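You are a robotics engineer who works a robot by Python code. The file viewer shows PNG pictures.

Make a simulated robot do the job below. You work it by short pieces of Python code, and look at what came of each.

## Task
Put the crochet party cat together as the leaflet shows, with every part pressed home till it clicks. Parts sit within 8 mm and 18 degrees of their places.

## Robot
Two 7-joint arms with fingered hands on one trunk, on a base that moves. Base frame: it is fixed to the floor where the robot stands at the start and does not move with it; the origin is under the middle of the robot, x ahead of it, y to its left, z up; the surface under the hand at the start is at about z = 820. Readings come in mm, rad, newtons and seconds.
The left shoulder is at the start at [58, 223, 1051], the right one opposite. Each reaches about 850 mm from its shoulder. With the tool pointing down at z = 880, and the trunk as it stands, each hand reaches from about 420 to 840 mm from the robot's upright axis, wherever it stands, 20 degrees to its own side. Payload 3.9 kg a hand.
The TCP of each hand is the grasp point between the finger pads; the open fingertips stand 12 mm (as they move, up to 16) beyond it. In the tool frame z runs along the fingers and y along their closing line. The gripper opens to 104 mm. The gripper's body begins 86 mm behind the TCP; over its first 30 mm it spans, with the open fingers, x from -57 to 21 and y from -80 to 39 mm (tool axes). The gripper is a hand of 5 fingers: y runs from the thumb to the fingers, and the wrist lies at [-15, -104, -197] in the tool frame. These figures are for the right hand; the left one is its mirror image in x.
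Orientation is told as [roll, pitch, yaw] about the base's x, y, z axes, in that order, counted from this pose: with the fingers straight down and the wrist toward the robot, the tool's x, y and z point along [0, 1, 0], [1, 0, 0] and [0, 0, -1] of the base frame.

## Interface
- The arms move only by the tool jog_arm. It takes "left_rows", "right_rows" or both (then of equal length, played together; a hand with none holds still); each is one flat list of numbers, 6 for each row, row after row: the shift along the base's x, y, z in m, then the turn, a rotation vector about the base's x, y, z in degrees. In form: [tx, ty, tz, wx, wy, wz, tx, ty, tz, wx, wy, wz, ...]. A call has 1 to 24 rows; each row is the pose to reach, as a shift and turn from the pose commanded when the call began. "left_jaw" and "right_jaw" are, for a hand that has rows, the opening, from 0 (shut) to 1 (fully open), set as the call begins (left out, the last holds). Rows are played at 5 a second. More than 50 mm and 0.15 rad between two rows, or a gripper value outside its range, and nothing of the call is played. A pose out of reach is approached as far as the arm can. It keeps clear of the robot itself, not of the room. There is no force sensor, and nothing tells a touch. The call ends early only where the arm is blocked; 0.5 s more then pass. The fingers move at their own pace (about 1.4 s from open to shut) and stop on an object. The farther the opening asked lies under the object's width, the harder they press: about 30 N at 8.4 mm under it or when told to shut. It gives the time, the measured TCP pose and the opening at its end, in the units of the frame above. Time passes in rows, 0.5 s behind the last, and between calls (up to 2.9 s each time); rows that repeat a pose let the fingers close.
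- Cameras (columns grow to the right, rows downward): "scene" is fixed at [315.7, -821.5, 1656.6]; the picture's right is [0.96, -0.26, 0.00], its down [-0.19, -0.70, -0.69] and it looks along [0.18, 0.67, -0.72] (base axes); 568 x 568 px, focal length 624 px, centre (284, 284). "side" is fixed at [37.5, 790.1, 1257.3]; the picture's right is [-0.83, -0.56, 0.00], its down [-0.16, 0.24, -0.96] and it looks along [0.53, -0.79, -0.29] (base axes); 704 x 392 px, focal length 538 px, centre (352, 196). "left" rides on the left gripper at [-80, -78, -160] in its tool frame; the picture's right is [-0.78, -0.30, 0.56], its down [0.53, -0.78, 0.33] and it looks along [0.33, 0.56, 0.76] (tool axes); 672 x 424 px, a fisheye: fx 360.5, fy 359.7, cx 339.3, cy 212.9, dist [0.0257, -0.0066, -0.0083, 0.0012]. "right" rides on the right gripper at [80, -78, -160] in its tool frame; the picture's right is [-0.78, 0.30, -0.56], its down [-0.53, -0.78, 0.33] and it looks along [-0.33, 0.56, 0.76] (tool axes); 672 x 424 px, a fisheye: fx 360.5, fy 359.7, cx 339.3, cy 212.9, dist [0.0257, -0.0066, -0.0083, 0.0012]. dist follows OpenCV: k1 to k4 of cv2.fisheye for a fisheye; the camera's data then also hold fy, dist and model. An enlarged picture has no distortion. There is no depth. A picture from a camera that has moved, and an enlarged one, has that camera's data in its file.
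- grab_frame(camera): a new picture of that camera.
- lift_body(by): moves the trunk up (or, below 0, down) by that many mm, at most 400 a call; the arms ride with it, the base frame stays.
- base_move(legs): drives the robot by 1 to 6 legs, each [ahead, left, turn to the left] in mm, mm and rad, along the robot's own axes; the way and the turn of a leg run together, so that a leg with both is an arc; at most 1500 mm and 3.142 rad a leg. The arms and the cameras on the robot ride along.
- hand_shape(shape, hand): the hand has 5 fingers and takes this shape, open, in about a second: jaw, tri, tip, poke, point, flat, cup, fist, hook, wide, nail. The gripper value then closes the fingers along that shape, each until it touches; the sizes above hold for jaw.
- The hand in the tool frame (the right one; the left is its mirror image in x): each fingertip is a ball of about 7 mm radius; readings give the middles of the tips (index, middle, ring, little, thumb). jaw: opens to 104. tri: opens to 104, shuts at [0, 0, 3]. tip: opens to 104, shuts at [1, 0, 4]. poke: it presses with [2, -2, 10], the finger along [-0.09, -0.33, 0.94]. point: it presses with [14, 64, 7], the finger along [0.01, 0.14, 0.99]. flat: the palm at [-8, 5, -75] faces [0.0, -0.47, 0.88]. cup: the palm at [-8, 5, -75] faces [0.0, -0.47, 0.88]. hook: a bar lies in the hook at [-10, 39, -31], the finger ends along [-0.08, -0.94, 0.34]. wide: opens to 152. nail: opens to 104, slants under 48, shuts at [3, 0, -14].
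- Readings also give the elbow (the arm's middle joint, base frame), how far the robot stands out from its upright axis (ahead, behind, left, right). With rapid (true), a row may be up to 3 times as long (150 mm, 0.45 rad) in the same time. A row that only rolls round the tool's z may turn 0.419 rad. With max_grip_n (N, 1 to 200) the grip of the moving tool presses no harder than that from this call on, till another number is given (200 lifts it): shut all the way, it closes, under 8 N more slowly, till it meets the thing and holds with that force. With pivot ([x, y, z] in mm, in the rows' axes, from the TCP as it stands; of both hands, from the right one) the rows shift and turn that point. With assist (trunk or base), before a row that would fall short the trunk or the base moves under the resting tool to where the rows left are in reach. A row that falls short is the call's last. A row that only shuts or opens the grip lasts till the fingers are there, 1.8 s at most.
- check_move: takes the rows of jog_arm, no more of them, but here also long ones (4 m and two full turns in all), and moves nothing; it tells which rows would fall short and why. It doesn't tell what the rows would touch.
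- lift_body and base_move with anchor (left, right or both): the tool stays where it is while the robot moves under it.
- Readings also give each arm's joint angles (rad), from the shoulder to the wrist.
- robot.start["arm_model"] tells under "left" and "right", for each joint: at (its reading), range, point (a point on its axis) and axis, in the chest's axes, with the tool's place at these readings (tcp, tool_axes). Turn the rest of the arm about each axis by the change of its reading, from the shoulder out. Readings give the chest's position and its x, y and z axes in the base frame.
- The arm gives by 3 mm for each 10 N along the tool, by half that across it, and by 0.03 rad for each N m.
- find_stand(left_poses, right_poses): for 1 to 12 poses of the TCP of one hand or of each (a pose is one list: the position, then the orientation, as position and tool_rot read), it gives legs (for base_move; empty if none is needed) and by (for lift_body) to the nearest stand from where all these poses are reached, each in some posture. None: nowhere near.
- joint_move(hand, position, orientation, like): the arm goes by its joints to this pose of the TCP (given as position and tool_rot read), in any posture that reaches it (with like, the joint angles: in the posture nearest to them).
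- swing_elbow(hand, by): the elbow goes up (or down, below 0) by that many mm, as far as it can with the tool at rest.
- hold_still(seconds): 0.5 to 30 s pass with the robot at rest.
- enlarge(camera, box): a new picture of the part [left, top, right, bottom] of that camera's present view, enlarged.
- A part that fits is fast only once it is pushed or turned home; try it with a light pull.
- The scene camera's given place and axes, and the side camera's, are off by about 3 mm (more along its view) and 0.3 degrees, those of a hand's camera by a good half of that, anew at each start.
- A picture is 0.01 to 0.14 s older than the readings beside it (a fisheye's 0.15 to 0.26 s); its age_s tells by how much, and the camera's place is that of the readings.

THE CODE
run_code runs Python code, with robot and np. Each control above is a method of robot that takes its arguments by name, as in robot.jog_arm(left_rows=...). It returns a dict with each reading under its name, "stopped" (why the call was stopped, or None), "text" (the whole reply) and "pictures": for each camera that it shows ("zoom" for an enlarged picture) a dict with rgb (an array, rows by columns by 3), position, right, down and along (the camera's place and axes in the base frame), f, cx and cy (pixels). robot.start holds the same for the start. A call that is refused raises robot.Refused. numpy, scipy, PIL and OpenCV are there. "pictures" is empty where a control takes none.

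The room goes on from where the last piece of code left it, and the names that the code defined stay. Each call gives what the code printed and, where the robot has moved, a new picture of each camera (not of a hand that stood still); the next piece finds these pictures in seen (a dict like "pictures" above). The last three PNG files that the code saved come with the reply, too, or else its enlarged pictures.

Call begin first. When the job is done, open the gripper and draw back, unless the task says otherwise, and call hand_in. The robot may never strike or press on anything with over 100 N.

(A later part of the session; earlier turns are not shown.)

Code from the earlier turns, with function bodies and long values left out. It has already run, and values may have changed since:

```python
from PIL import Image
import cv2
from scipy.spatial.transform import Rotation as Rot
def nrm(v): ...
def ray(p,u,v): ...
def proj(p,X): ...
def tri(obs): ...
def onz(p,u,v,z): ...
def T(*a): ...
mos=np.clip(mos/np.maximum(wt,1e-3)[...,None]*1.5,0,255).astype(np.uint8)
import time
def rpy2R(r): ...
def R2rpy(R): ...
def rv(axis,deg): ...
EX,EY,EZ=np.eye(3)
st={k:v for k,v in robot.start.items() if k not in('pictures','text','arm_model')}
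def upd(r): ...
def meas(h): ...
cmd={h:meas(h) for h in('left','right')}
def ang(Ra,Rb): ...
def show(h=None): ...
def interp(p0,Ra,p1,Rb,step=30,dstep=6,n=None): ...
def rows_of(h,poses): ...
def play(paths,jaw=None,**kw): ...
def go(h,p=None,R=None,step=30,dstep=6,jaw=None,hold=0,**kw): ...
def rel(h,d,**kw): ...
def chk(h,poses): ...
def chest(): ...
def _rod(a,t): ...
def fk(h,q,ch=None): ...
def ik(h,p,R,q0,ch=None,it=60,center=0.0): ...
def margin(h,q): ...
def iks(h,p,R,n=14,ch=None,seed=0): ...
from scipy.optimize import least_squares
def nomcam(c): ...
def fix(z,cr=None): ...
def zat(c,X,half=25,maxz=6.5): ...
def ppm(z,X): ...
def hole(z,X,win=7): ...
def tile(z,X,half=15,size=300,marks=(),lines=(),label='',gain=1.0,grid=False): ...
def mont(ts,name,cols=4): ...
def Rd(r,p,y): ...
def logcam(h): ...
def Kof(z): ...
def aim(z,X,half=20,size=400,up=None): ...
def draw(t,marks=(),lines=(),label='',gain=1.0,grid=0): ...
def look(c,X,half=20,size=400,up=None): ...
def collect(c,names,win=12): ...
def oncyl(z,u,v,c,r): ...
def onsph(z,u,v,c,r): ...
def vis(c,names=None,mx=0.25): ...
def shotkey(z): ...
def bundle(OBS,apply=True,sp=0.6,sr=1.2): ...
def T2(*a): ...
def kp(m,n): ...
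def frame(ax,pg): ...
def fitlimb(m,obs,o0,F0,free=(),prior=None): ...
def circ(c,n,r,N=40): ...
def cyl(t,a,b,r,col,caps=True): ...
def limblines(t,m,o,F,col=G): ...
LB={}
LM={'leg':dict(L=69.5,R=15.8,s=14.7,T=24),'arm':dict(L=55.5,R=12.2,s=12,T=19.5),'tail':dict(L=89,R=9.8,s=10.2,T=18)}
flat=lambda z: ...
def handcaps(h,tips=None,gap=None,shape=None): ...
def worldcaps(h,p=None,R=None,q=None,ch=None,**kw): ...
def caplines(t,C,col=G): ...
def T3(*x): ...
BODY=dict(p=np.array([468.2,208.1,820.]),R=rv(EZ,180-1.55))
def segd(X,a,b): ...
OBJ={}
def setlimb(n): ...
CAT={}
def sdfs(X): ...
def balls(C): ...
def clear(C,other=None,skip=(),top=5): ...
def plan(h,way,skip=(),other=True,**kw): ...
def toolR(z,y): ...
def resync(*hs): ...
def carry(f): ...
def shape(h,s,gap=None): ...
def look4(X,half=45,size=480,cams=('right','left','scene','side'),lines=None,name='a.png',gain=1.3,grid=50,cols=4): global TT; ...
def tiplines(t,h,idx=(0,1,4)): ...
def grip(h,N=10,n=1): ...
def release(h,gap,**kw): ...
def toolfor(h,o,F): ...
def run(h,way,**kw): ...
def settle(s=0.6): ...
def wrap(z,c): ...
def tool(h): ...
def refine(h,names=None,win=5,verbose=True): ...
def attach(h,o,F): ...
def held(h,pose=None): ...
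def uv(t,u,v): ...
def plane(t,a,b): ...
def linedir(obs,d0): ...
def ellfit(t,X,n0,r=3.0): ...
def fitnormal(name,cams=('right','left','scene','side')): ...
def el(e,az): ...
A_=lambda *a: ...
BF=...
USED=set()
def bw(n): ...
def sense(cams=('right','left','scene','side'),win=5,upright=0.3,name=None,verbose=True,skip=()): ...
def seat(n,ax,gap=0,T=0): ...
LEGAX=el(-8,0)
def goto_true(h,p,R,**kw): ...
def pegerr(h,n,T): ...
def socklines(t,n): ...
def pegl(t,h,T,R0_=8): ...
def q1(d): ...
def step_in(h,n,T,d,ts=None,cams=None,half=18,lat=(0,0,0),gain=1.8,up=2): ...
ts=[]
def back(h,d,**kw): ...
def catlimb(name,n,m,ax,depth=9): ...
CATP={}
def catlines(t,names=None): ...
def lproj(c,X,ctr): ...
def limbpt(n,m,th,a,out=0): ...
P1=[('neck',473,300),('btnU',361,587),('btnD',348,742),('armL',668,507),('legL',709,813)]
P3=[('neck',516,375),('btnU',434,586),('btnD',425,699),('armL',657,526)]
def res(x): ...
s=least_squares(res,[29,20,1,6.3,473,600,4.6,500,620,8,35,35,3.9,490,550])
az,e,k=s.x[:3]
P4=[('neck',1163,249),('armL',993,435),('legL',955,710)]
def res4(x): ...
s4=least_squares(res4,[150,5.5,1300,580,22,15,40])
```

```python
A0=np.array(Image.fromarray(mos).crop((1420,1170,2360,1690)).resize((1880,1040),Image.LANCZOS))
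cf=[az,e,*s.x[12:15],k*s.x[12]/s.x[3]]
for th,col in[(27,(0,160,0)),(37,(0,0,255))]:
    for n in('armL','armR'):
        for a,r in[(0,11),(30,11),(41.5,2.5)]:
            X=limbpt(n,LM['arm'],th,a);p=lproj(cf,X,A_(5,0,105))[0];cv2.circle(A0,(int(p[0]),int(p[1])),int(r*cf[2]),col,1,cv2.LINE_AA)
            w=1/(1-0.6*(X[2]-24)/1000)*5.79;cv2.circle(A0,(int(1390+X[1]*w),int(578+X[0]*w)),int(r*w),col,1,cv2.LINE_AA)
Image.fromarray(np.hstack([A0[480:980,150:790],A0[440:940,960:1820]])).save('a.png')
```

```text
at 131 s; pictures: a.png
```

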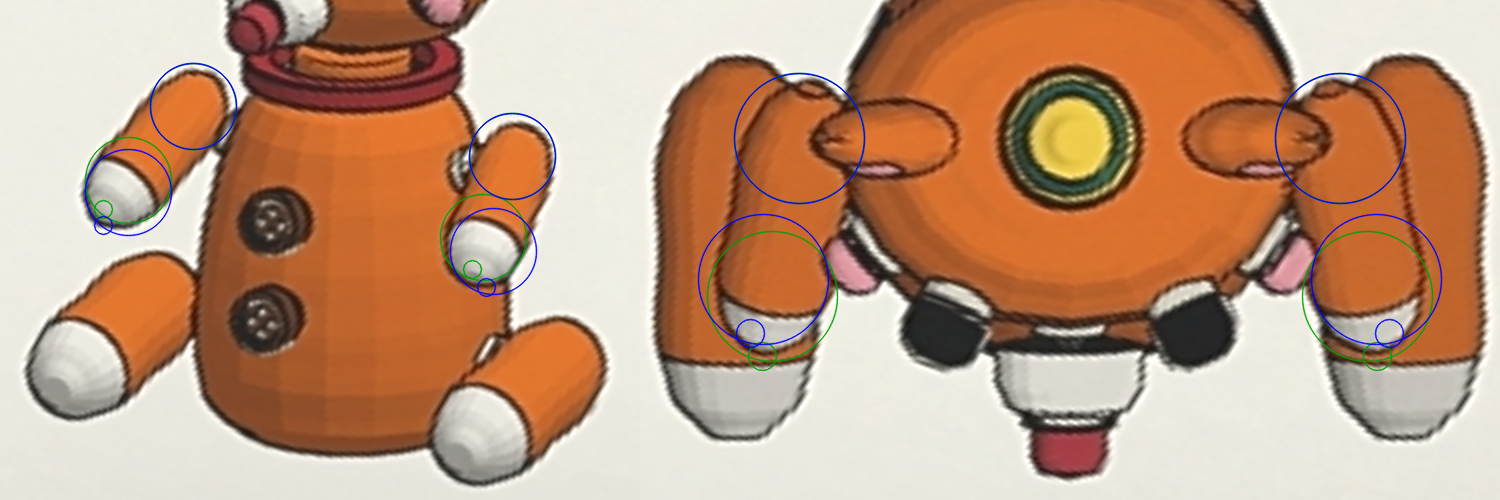

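```python
def track(h,q,p0,Ra,p,R,ch=None):
    mg=9;okall=True
    for pp,RR in interp(p0,Ra,p,R,80,20):
        q,ok=ik(h,pp,RR,q,ch,it=12);okall&=ok;mg=min(mg,margin(h,q))
    return q,okall,mg
def hosearch(gR,gL,startR,startL,pos,N=150,seed=0,kwR={},kwL={}):
    """gR,gL: (p,R) of each tool in the part frame"""
    rs=np.random.RandomState(seed);out=[]
    cand=Rot.random(6000,random_state=seed).as_matrix()
    sc=[max(ang(Fx@gR[1],Rd(45,0,20)),ang(Fx@gL[1],Rd(-45,0,-20))) for Fx in cand]
    for i in np.argsort(sc)[:N]:
        Fx=cand[i];r=[]
        for h,g,s0 in(('right',gR,startR),('left',gL,startL)):
            p,R=pos+Fx@g[0],Fx@g[1];q,ok,mg=track(h,s0[2],s0[0],s0[1],p,R);r.append((p,R,q,ok,mg))
        if r[0][3] and r[1][3]:
            el_=min(fk('right',r[0][2])[2][3][2],fk('left',r[1][2])[2][3][2])
            out.append((min(r[0][4],r[1][4],0.7)-sc[i]/300-max(0,1030-el_)/100,Fx,r))
    out.sort(key=lambda x:-x[0])
    for s_,Fx,r in out[:4]:
        print('%.2f'%s_,'R',np.degrees(R2rpy(r[0][1])),r[0][2],'L',np.degrees(R2rpy(r[1][1])),r[1][2])
    return out
m=LM['leg'];midl=A_(m['L']/2-m['s'],0,0)
Rr_=toolR(EZ,-EY);gR=(midl+[4,0,0]-3*Rr_[:,2],Rr_)
for tl in(20,30):
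    Rl_=toolR(A_(0,np.sin(np.radians(tl)),-np.cos(np.radians(tl))),-EX);gL=(midl-3.5*Rl_[:,2],Rl_)
    for g in(25,42):
        Cr=[(a+2000,b+2000,r,n) for a,b,r,n in worldcaps('right',*gR,gap=g,shape='tri')];Cl=[(a+2000,b+2000,r,n) for a,b,r,n in worldcaps('left',*gL,gap=60,shape='tri')]
        print(tl,g,[x for x in clear(Cl,Cr,top=30) if x[1]=='OTHER'])
sR=(*cmd['right'],np.array(st['right_joint angles']));pL0,RL0=A_(470,300,1050),Rd(-40,0,0);sL=(pL0,RL0,track('left',np.array(st['left_joint angles']),*cmd['left'],pL0,RL0)[0])
t0=time.time();HO=hosearch(gR,gL,sR,sL,A_(470,50,1020),N=60);print(time.time()-t0)
```

```text
20 25 [(15.7, 'OTHER', 't4')]
20 42 [(12.4, 'OTHER', 'f2')]
30 25 [(13.1, 'OTHER', 'f2')]
30 42 [(7.9, 'OTHER', 'f2')]
0.09 R [107.11   9.25  57.66] [ 0.93  0.07 -0.83  0.55  2.4  -1.58  0.05] L [-58.97 -70.62  -4.76] [ 0.59  0.79 -1.15  1.69  0.73  0.71  0.48]
0.03 R [120.01   0.64  10.74] [ 1.01  0.43 -1.81  1.35  1.19  0.95  1.83] L [-31.29 -59.99 -78.15] [ 0.82  0.38 -0.65  0.96  2.45 -1.56 -1.33]
-0.04 R [104.93  10.76  59.06] [ 0.97  0.06 -0.85  0.51  2.38 -1.61  0.05] L [-66.41 -71.67   4.05] [ 0.56  0.76 -1.13  1.67  0.75  0.74  0.43]
-0.08 R [120.75  18.24  61.79] [ 0.84  0.11 -0.8   0.68  2.43 -1.53  0.34] L [-62.81 -54.71  -0.46] [ 0.44  0.8  -0.93  1.85  0.78  0.38  0.59]
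4.842999219894409
at 131 s; pictures: none, as the robot has not moved
```

```python
def hosearch(gR,gL,startR,startL,poss,top=5,phis=range(-180,180,30),psis=(-30,0,30),rolls=(-25,0,25)):
    out=[];zR,zL=gR[1][:,2],gL[1][:,2];e=nrm(zR-zL);dn=nrm(zR+zL) if np.linalg.norm(zR+zL)>0.1 else gR[1][:,0]
    B=np.stack([np.cross(e,-dn),e,-dn],1).T
    for pos in poss:
      for phi in phis:
        for psi in psis:
          for ro in rolls:
            Fx=rv(EZ,psi)@rv(EX,ro)@rv(EY,phi)@B;r=[];cost=0
            if max(ang(Fx@gR[1],startR[1]),ang(Fx@gL[1],startL[1]))>140: continue
            for h,g,s0 in(('right',gR,startR),('left',gL,startL)):
                p,R=np.asarray(pos,float)+Fx@g[0],Fx@g[1];q,ok,mg=track(h,s0[2],s0[0],s0[1],p,R);r.append((p,R,q,ok,mg))
                if not ok: break
                P=fk(h,q)[2];cost+=max(0,0.6-mg)*4+np.abs(q-s0[2]).sum()*0.15+max(0,1040-P[3][2])/40+max(0,960-P[5][2])/40+max(0,0.9-q[3])*2
            else: out.append((cost,Fx,r,(pos,phi,psi,ro)))
    out.sort(key=lambda x:x[0])
    for s_,Fx,r,k in out[:top]: print('%.2f'%s_,k,'R',np.degrees(R2rpy(r[0][1])).round(0),r[0][2],'L',np.degrees(R2rpy(r[1][1])).round(0),r[1][2])
    return out
HO=hosearch(gR,gL,sR,sL,[(470,30,1030),(520,30,1080)])
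```

```text
2.44 ((520, 30, 1080), -180, 0, 25) R [180.  50.  90.] [ 0.67  0.37 -0.64  1.41  2.17 -1.05  1.77] L [-80.   0.   0.] [ 0.77  0.79 -0.9   1.9   1.22 -0.33  1.31]
3.47 ((520, 30, 1080), -180, 0, 0) R [-180.   75.   90.] [ 0.84  0.45 -0.69  1.55  1.77 -1.17  2.21] L [-105.    0.    0.] [ 0.42  0.52 -0.57  1.75  2.2  -0.3   0.26]
3.72 ((470, 30, 1030), -180, 0, 25) R [180.  50.  90.] [ 0.51  0.43 -0.67  1.53  2.19 -0.99  1.67] L [-80.   0.   0.] [ 0.57  0.84 -0.89  2.01  1.   -0.24  1.42]
3.92 ((520, 30, 1080), 150, 30, 0) R [114.  57.  58.] [ 1.08  0.29 -0.83  0.94  2.07 -1.52  1.16] L [-105.  -30.   30.] [ 0.45  0.52 -0.88  1.73  1.17  0.52  0.67]
3.94 ((520, 30, 1080), 150, 0, 25) R [143.  40.  51.] [ 0.6   0.35 -0.63  1.45  2.15 -0.84  1.25] L [-77. -27. -14.] [ 0.6   0.57 -0.6   1.62  2.19 -0.6  -0.25]
at 131 s; pictures: none, as the robot has not moved
```

```python
release('left',104);back('left',90,step=15);go('left',[480,380,1040],Rd(-45,0,0));shape('left','tri',86)
o,F=LB['leg1'];mid=o+F[:,0]*(m['L']/2-m['s']+4);Rg=toolR(-EZ,-F[:,1]);print(np.degrees(R2rpy(Rg)))
way=[(mid+[-30,-20,150],Rg),(mid+[0,0,60],Rg),(mid+[0,0,2.5],Rg)]
release('right',50);plan('right',way)
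run('right',way[:2]);settle();refine('right');sense(cams=('left','scene','side'))
look4(mid,50,lines=lambda t:limblines(t,m,o,F)+tiplines(t,'right'));
```

```text
[ 0.    0.   10.11]
right [ 682.16 -115.07  991.33] ik True mg 0.57 [(59.4, 'wall', 'f1'), (70.7, 'head', 't4'), (84.5, 'leaflet', 'f0'), (118.2, 'ear1', 't4')]
right [712.16 -95.07 901.33] ik True mg 0.50 [(30.3, 'wall', 'f1'), (41.2, 'leg1', 't0'), (42.8, 'head', 't4'), (52.5, 'rim', 't0')]
right [712.16 -95.07 843.83] ik False mg 0.12 [(2.0, 'rim', 't1'), (5.9, 'tray', 't0'), (8.6, 'leg1', 't1'), (11.9, 'table', 't0')]
every row is in reach
seen left:neck left:armR left:legR left:btnU scene:neck scene:armL side:neck side:armR side:legR side:btnU side:btnD +5 static
body [468.   207.51 819.99] rpy [  0.17  -0.04 179.08] moved [-0.24  0.41 -0.29  0.15  0.08  0.09] {'left': [1.03, -0.0, 1.05]}
at 143 s; pictures: scene, right, left, side, z.png, a.png
```

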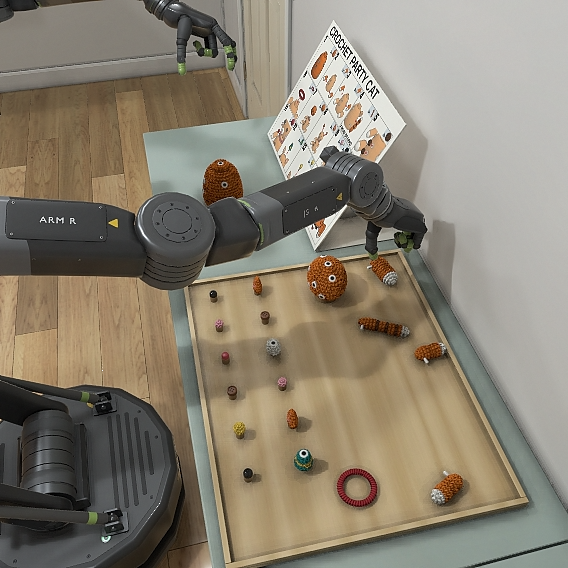

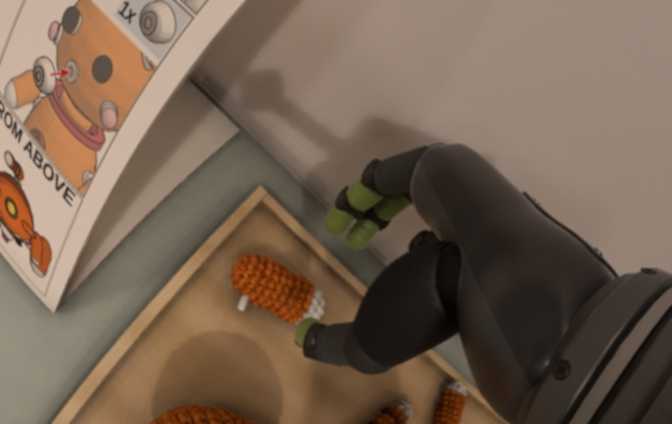

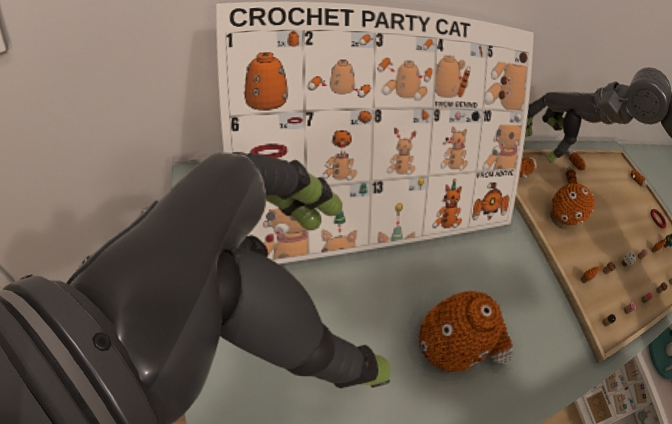

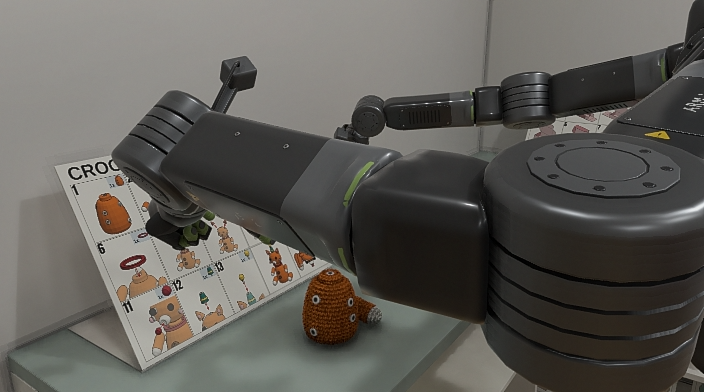

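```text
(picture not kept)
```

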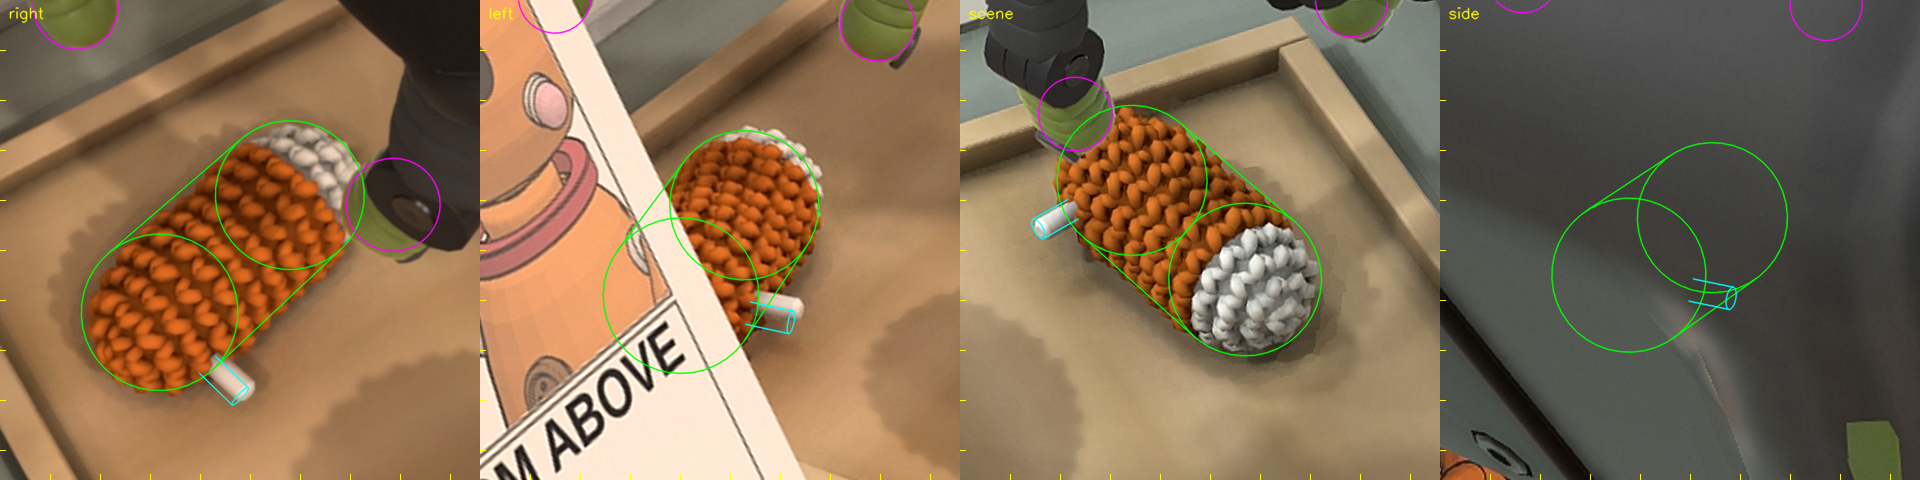

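```python
a,b,c=TT['right'],TT['left'],TT['scene']
o,F=fitlimb(m,[(a,'tip',247,392),(b,'tip',801,308),(c,'tip',1038,227),(a,'A',163,315),(a,'B',291,196),(c,'A',1131,183),(c,'B',1243,277),(b,'B',750,201)],o,F)
mid=o+F[:,0]*(m['L']/2-m['s']+4);Rg=toolR(-EZ,-F[:,1]*[1,1,0]);release('right',44)
go('right',mid+[0,0,30],Rg,step=15);go('right',mid+[0,0,2.5],step=8);settle();show('right')
grip('right',15);attach('right',o,F);del OBJ['leg1']
rel('right',[0,0,25],step=8);rel('right',[-40,-20,110],step=25);settle();show('right')
look4(held('right')[0]+held('right')[1][:,0]*20,50,cams=('right','left','scene'),lines=lambda t:limblines(t,m,*held('right'))+tiplines(t,'right'));
```

```text
o [706.71 -72.19 841.68] ax [ 0.2  -0.98  0.01] pg [-0.98 -0.2   0.07] maxres 0.42 {}
right p [711.4 -95.2 843.8] err [-0.12  0.56 -0.65] rerr [-0.    0.29 -0.14] gap 45.2 q [ 1.25 -0.01 -1.22  0.29  1.05 -0.7   0.14]
right gap 24.9 [[9.5, 18.2, 3.0], [-9.4, 16.6, 4.1], [-25.2, -6.9, -62.5], [-36.6, -7.3, -68.2], [1.0, -20.2, 3.1]]
right p [ 671.6 -116.3  977.4] err [ 0.08 -0.54 -2.05] rerr [ 0.03  0.12 -0.2 ] gap 24.9 q [ 1.37  0.37 -1.3   1.07  0.99 -1.07  0.54]
at 152 s; pictures: scene, right, side, a.png
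```

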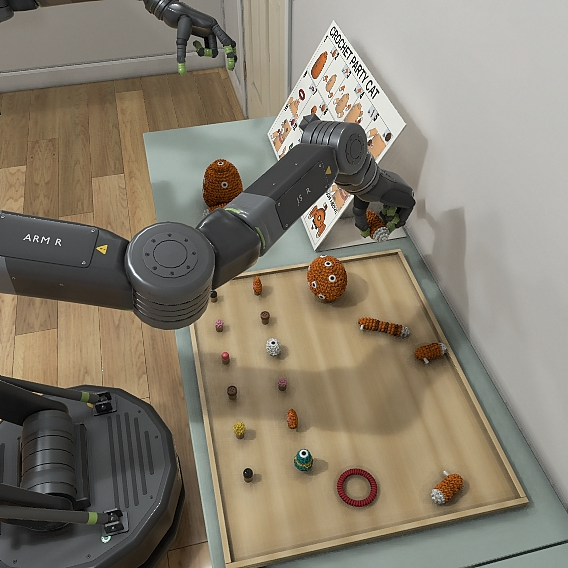

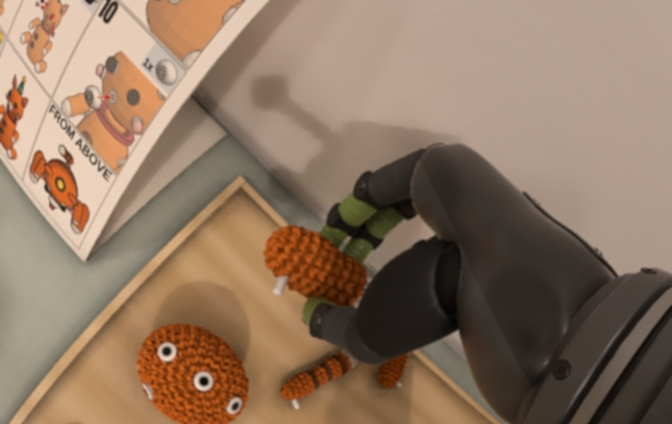

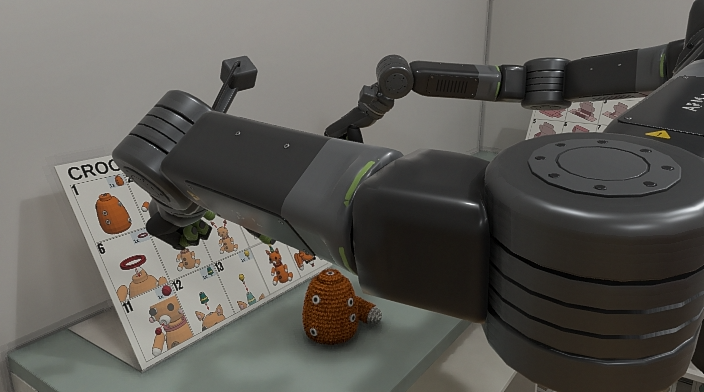

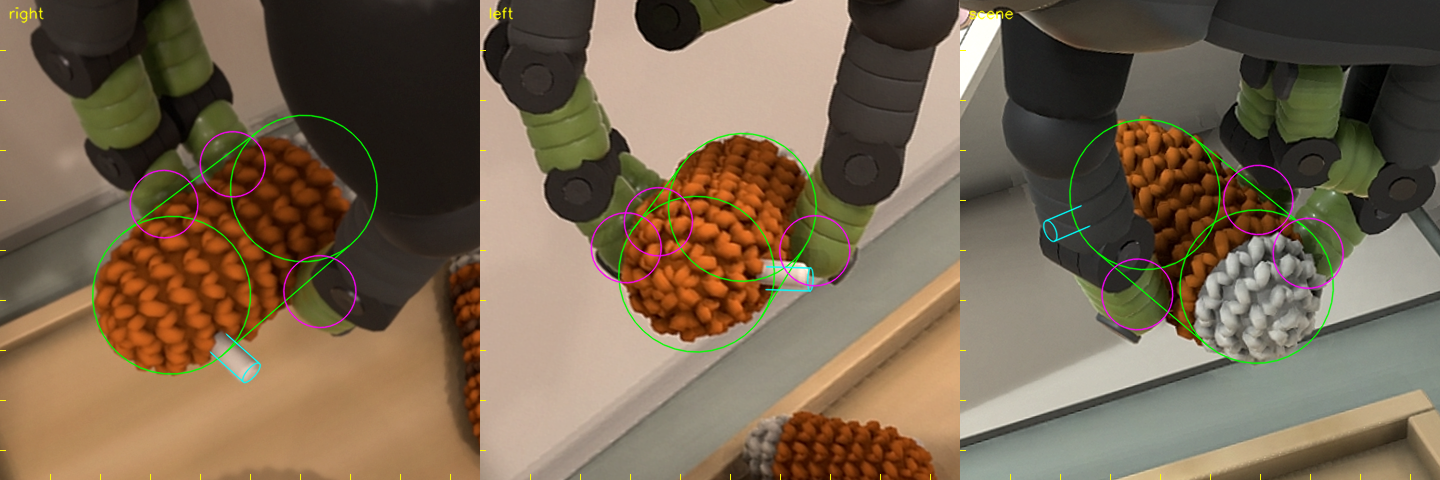

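```python
_,Fx,rr,kk=HO[0];oH=A_(520,30,1080)
pR,RR=toolfor('right',oH,Fx);pL,RL=oH+Fx@gL[0],Fx@gL[1]
wayR=[(A_(540,-130,1080),Rd(20,0,0)),(pR,RR)];qR=plan('right',wayR)
CR=worldcaps('right',pR,RR,qR);wayL=[(pL-120*RL[:,2],RL),(pL-50*RL[:,2],RL),(pL,RL)];plan('left',wayL,other=CR,gap=86,shape='tri')
```

```text
right [ 540. -130. 1080.] ik True mg 0.72 [(77.6, 'head', 't4'), (96.8, 'wall', 'f1'), (101.8, 'leaflet', 'f0'), (155.8, 'tray', 't1')]
right [ 495.08   28.28 1078.63] ik True mg 0.64 [(115.4, 'head', 'cam'), (129.6, 'rim', 'elbow'), (129.7, 'ear1', 'palm'), (133.7, 'btn2', 'fore')]
every row is in reach
left [ 499.95  151.62 1101.45] ik True mg 0.67 [(102.4, 'OTHER', 't4'), (140.9, 'body', 'f3'), (170.1, 'leaflet', 'f1'), (209.6, 'table', 't1')]
left [ 499.95   82.69 1089.29] ik True mg 0.62 [(41.1, 'OTHER', 't4'), (128.3, 'body', 'palm'), (166.0, 'leaflet', 'f1'), (193.5, 'cat_legL', 'palm')]
left [ 499.95   33.45 1080.61] ik True mg 0.61 [(14.6, 'OTHER', 'f2'), (127.1, 'body', 'palm'), (160.6, 'leaflet', 'f1'), (181.8, 'cat_legL', 'palm')]
every row is in reach
at 152 s; pictures: scene, side
```

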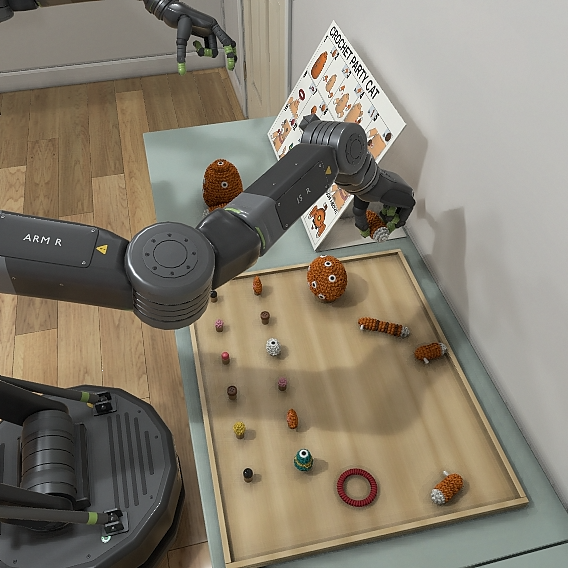

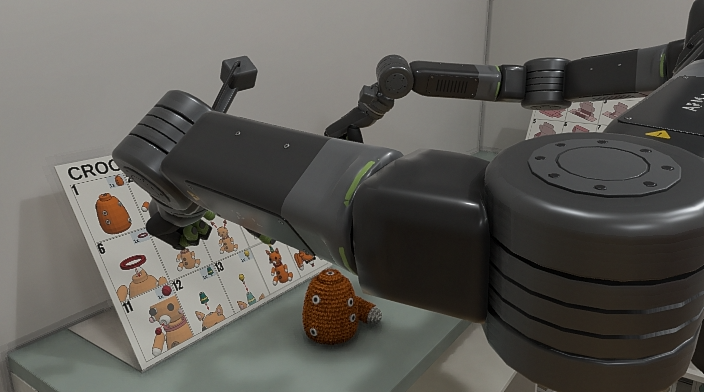

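```python
run('right',wayR[:1]);p0,Ra=cmd['right'];ps=interp(p0,Ra,pR,RR,30,6);k2=len(ps)//2
play({'right':ps[:k2]});print(st['right_elbow']);play({'right':ps[k2:]});print(st['right_elbow'])
run('left',wayL[:2]);settle(1);show();print(st['left_elbow'])
refine('right');refine('left')
look4(held('right')[0]+held('right')[1][:,0]*20,50,lines=lambda t:limblines(t,m,*held('right'))+tiplines(t,'right'));
```

```text
[270.6, -401.6, 1122.1]
[226.2, -361.5, 1010.9]
left p [ 499.2   79.4 1091.4] err [-0.75 -3.29  2.11] rerr [ 0.07  0.11 -0.  ] gap 88.0 q [ 0.88  0.97 -1.03  1.9   1.66 -0.23  1.  ]
right p [ 493.7   27.9 1078.9] err [-1.38 -0.38  0.27] rerr [0.13 0.15 0.05] gap 23.9 q [ 0.76  0.48 -0.79  1.47  2.25 -0.94  1.8 ]
[175.5, 484.4, 1102.5]
refine right ['neck', 'armL'] dx [ 0.97 -0.11 -0.85 -0.91 -0.73 -1.08] res [0.11 0.07]
refine left ['headtop', 'muz', 'hat'] dx [-0.09  0.52 -1.46  2.61  0.04 -0.71] res [0.06 0.11 0.05]
at 163 s; pictures: scene, right, left, side, a.png
```

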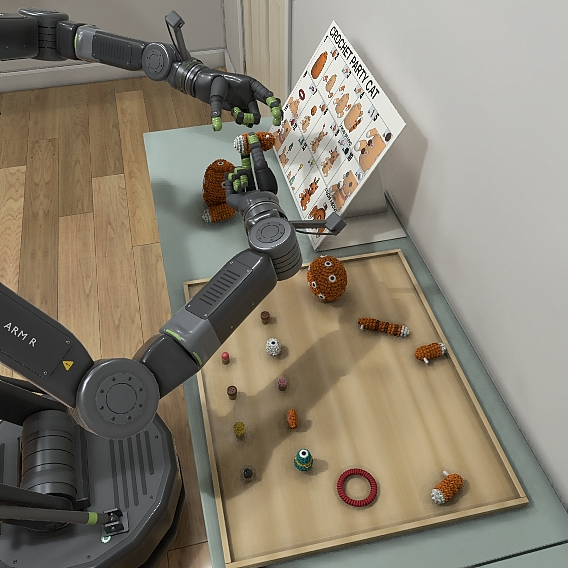

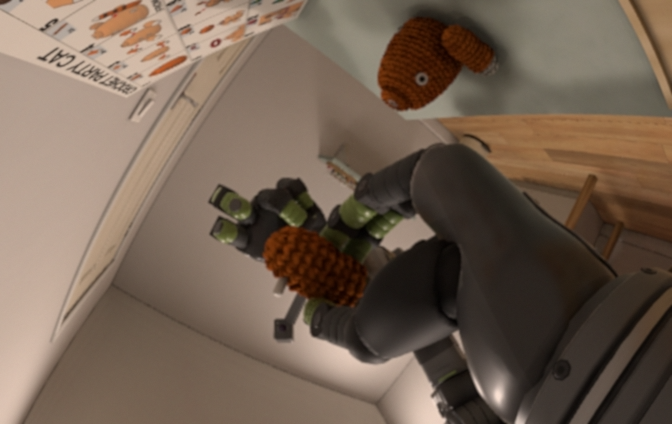

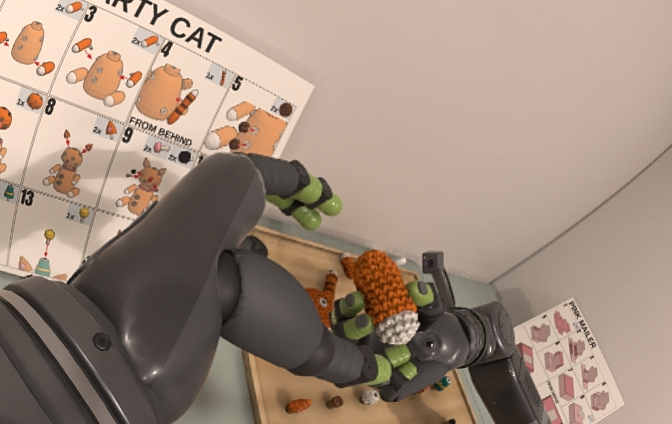

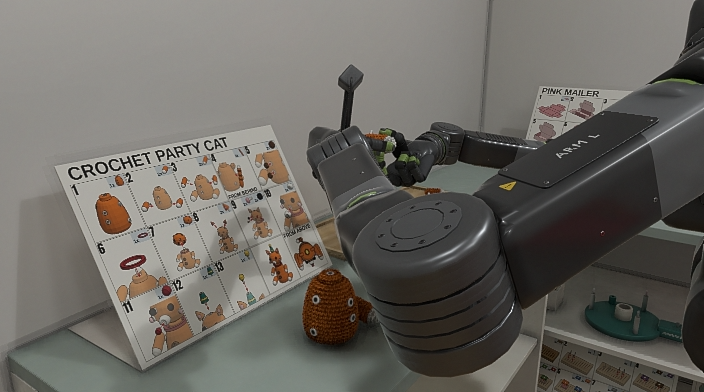

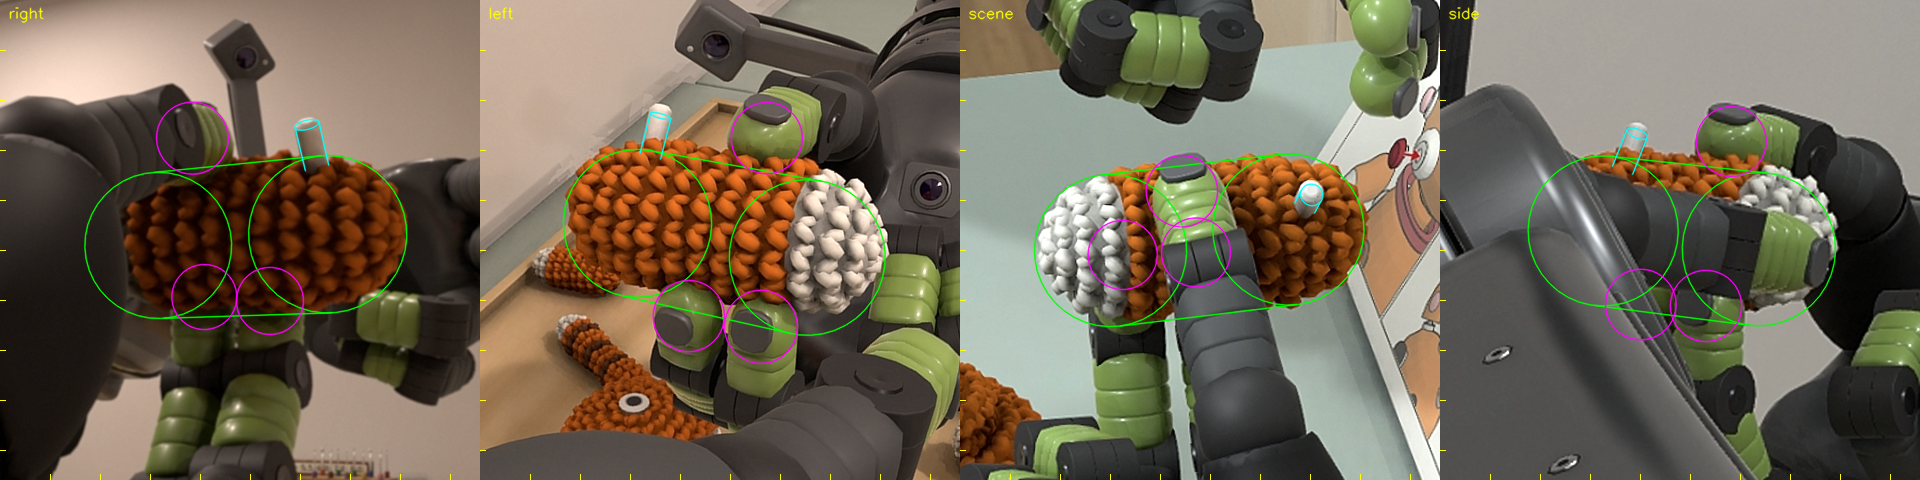

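```python
a,b,c,d=TT['right'],TT['left'],TT['scene'],TT['side']
o,F=fitlimb(m,[(a,'tip',308,122),(b,'tip',660,108),(c,'tip',1312,189),(d,'tip',1636,126),(a,'A',328,235),(a,'B',160,242),(b,'A',641,217),(b,'B',809,244),(c,'A',1289,229),(c,'B',1112,247)],*held('right'))
attach('right',o,F)
pL,RL=o+F@gL[0],F@gL[1]
goto_true('left',pL-20*RL[:,2],RL,step=10);settle();refine('left');goto_true('left',pL,RL,step=5);settle();refine('left');print(tool('left')[0]-pL)
print(clear(worldcaps('left'),worldcaps('right')))
look4(o+F[:,0]*20,55,lines=lambda t:limblines(t,m,o,F)+tiplines(t,'left'));
```

```text
o [ 519.86   27.71 1078.74] ax [-1.    0.01  0.02] pg [ 0.01 -0.6   0.8 ] maxres 0.81 {}
refine left ['muz', 'hat'] dx [-0.78  0.17 -0.62  3.19  0.73 -2.24] res [0.02 0.07]
refine left ['hat'] dx [-0.51  0.17 -0.4   1.43  0.53 -1.57] res [0.04]
[-1.16  0.53 -0.26]
[(14.7, 'OTHER', 'f2'), (121.2, 'body', 'palm'), (159.5, 'leaflet', 'f1'), (174.0, 'cat_legL', 'palm'), (195.1, 'head', 't1')]
at 167 s; pictures: scene, left, side, a.png
```

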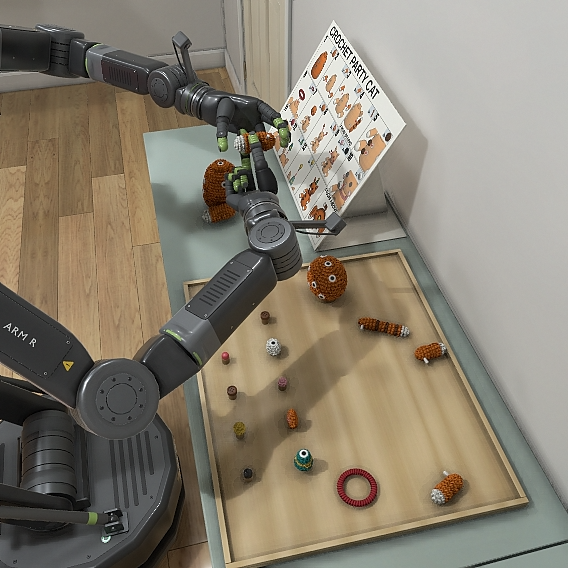

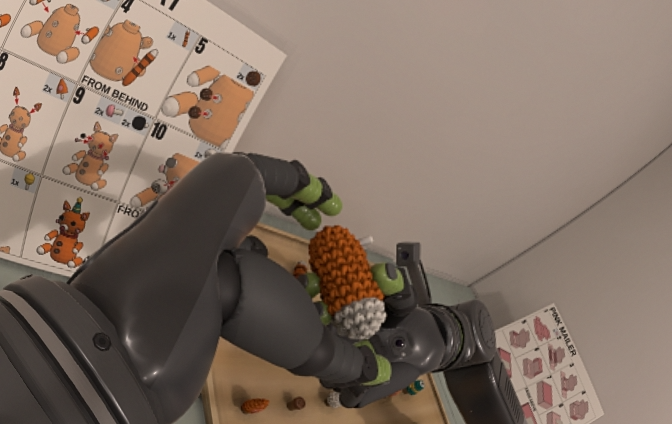

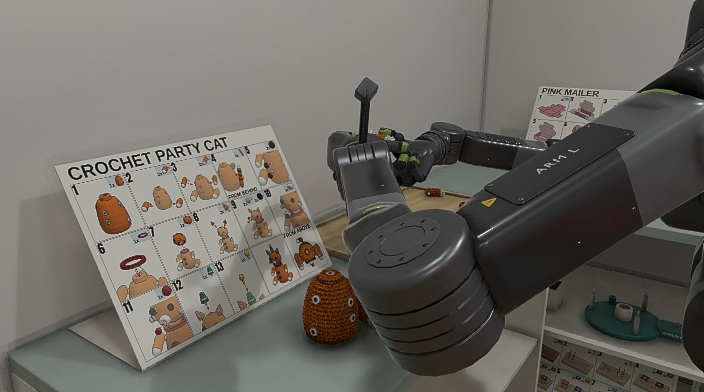

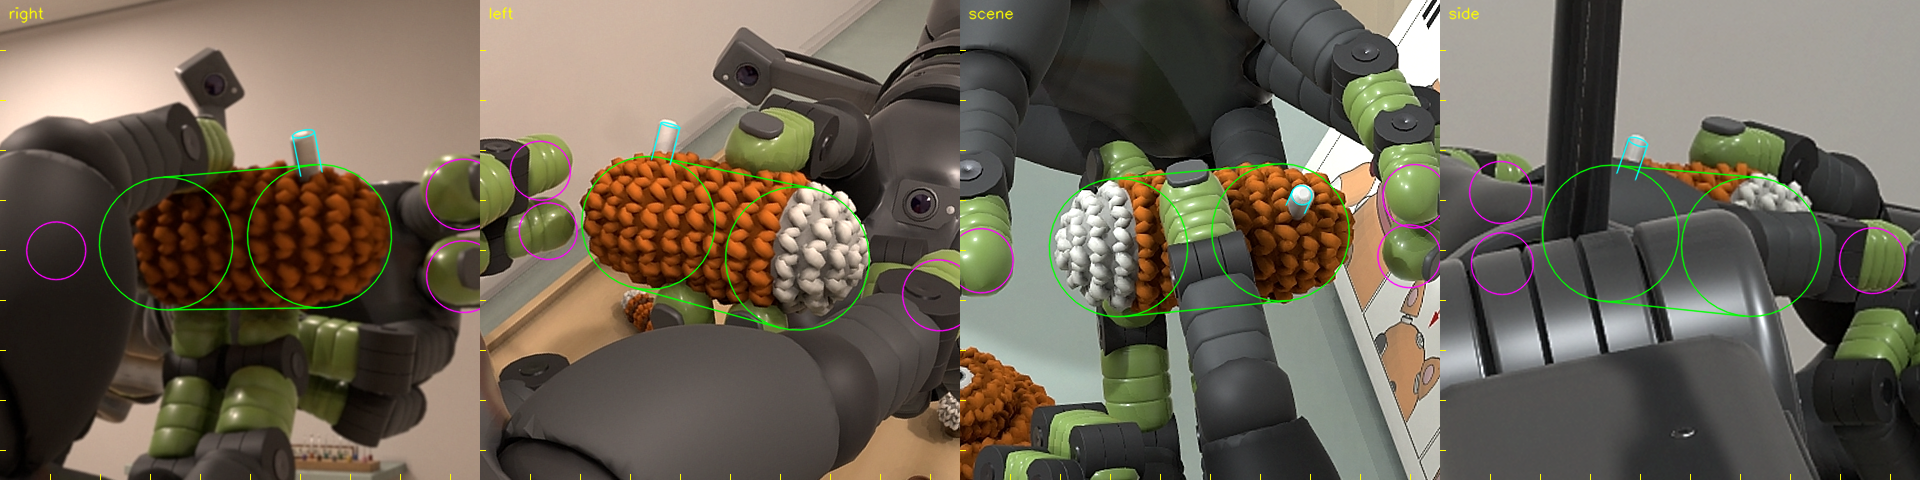

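```python
gL=(gL[0]+[-3,0,0],gL[1])
rel('left',[4,-0.4,0.3]);grip('left',10);settle();refine('left');attach('left',o,F)
release('right',42);grip('left',25);back('right',60,step=10);back('right',60);settle();refine('left');refine('right')
o,F=held('left')
look4(o+F[:,0]*15+F[:,1]*5,45,lines=lambda t:limblines(t,m,o,F));TA=TT
look4(o+F[:,1]*16,16,480,name='b.png');
```

```text
left gap 60.9 [[-9.2, 35.1, 5.0], [9.0, 35.7, 3.8], [24.7, -5.3, -63.4], [36.6, -7.0, -68.3], [0.2, -42.0, 2.7]]
refine left ['hat'] dx [-0.2   0.14 -0.3   1.07  0.17 -0.6 ] res [0.02]
left gap 56.9 [[-8.8, 34.0, 4.1], [9.0, 35.7, 3.8], [25.2, -4.4, -65.4], [36.4, -6.1, -71.0], [-0.3, -41.5, 3.4]]
refine right ['armL'] dx [ 0.76  0.03 -0.79 -1.04 -0.58 -1.04] res [0.06]
at 178 s; pictures: scene, right, left, side, a.png, b.png
```

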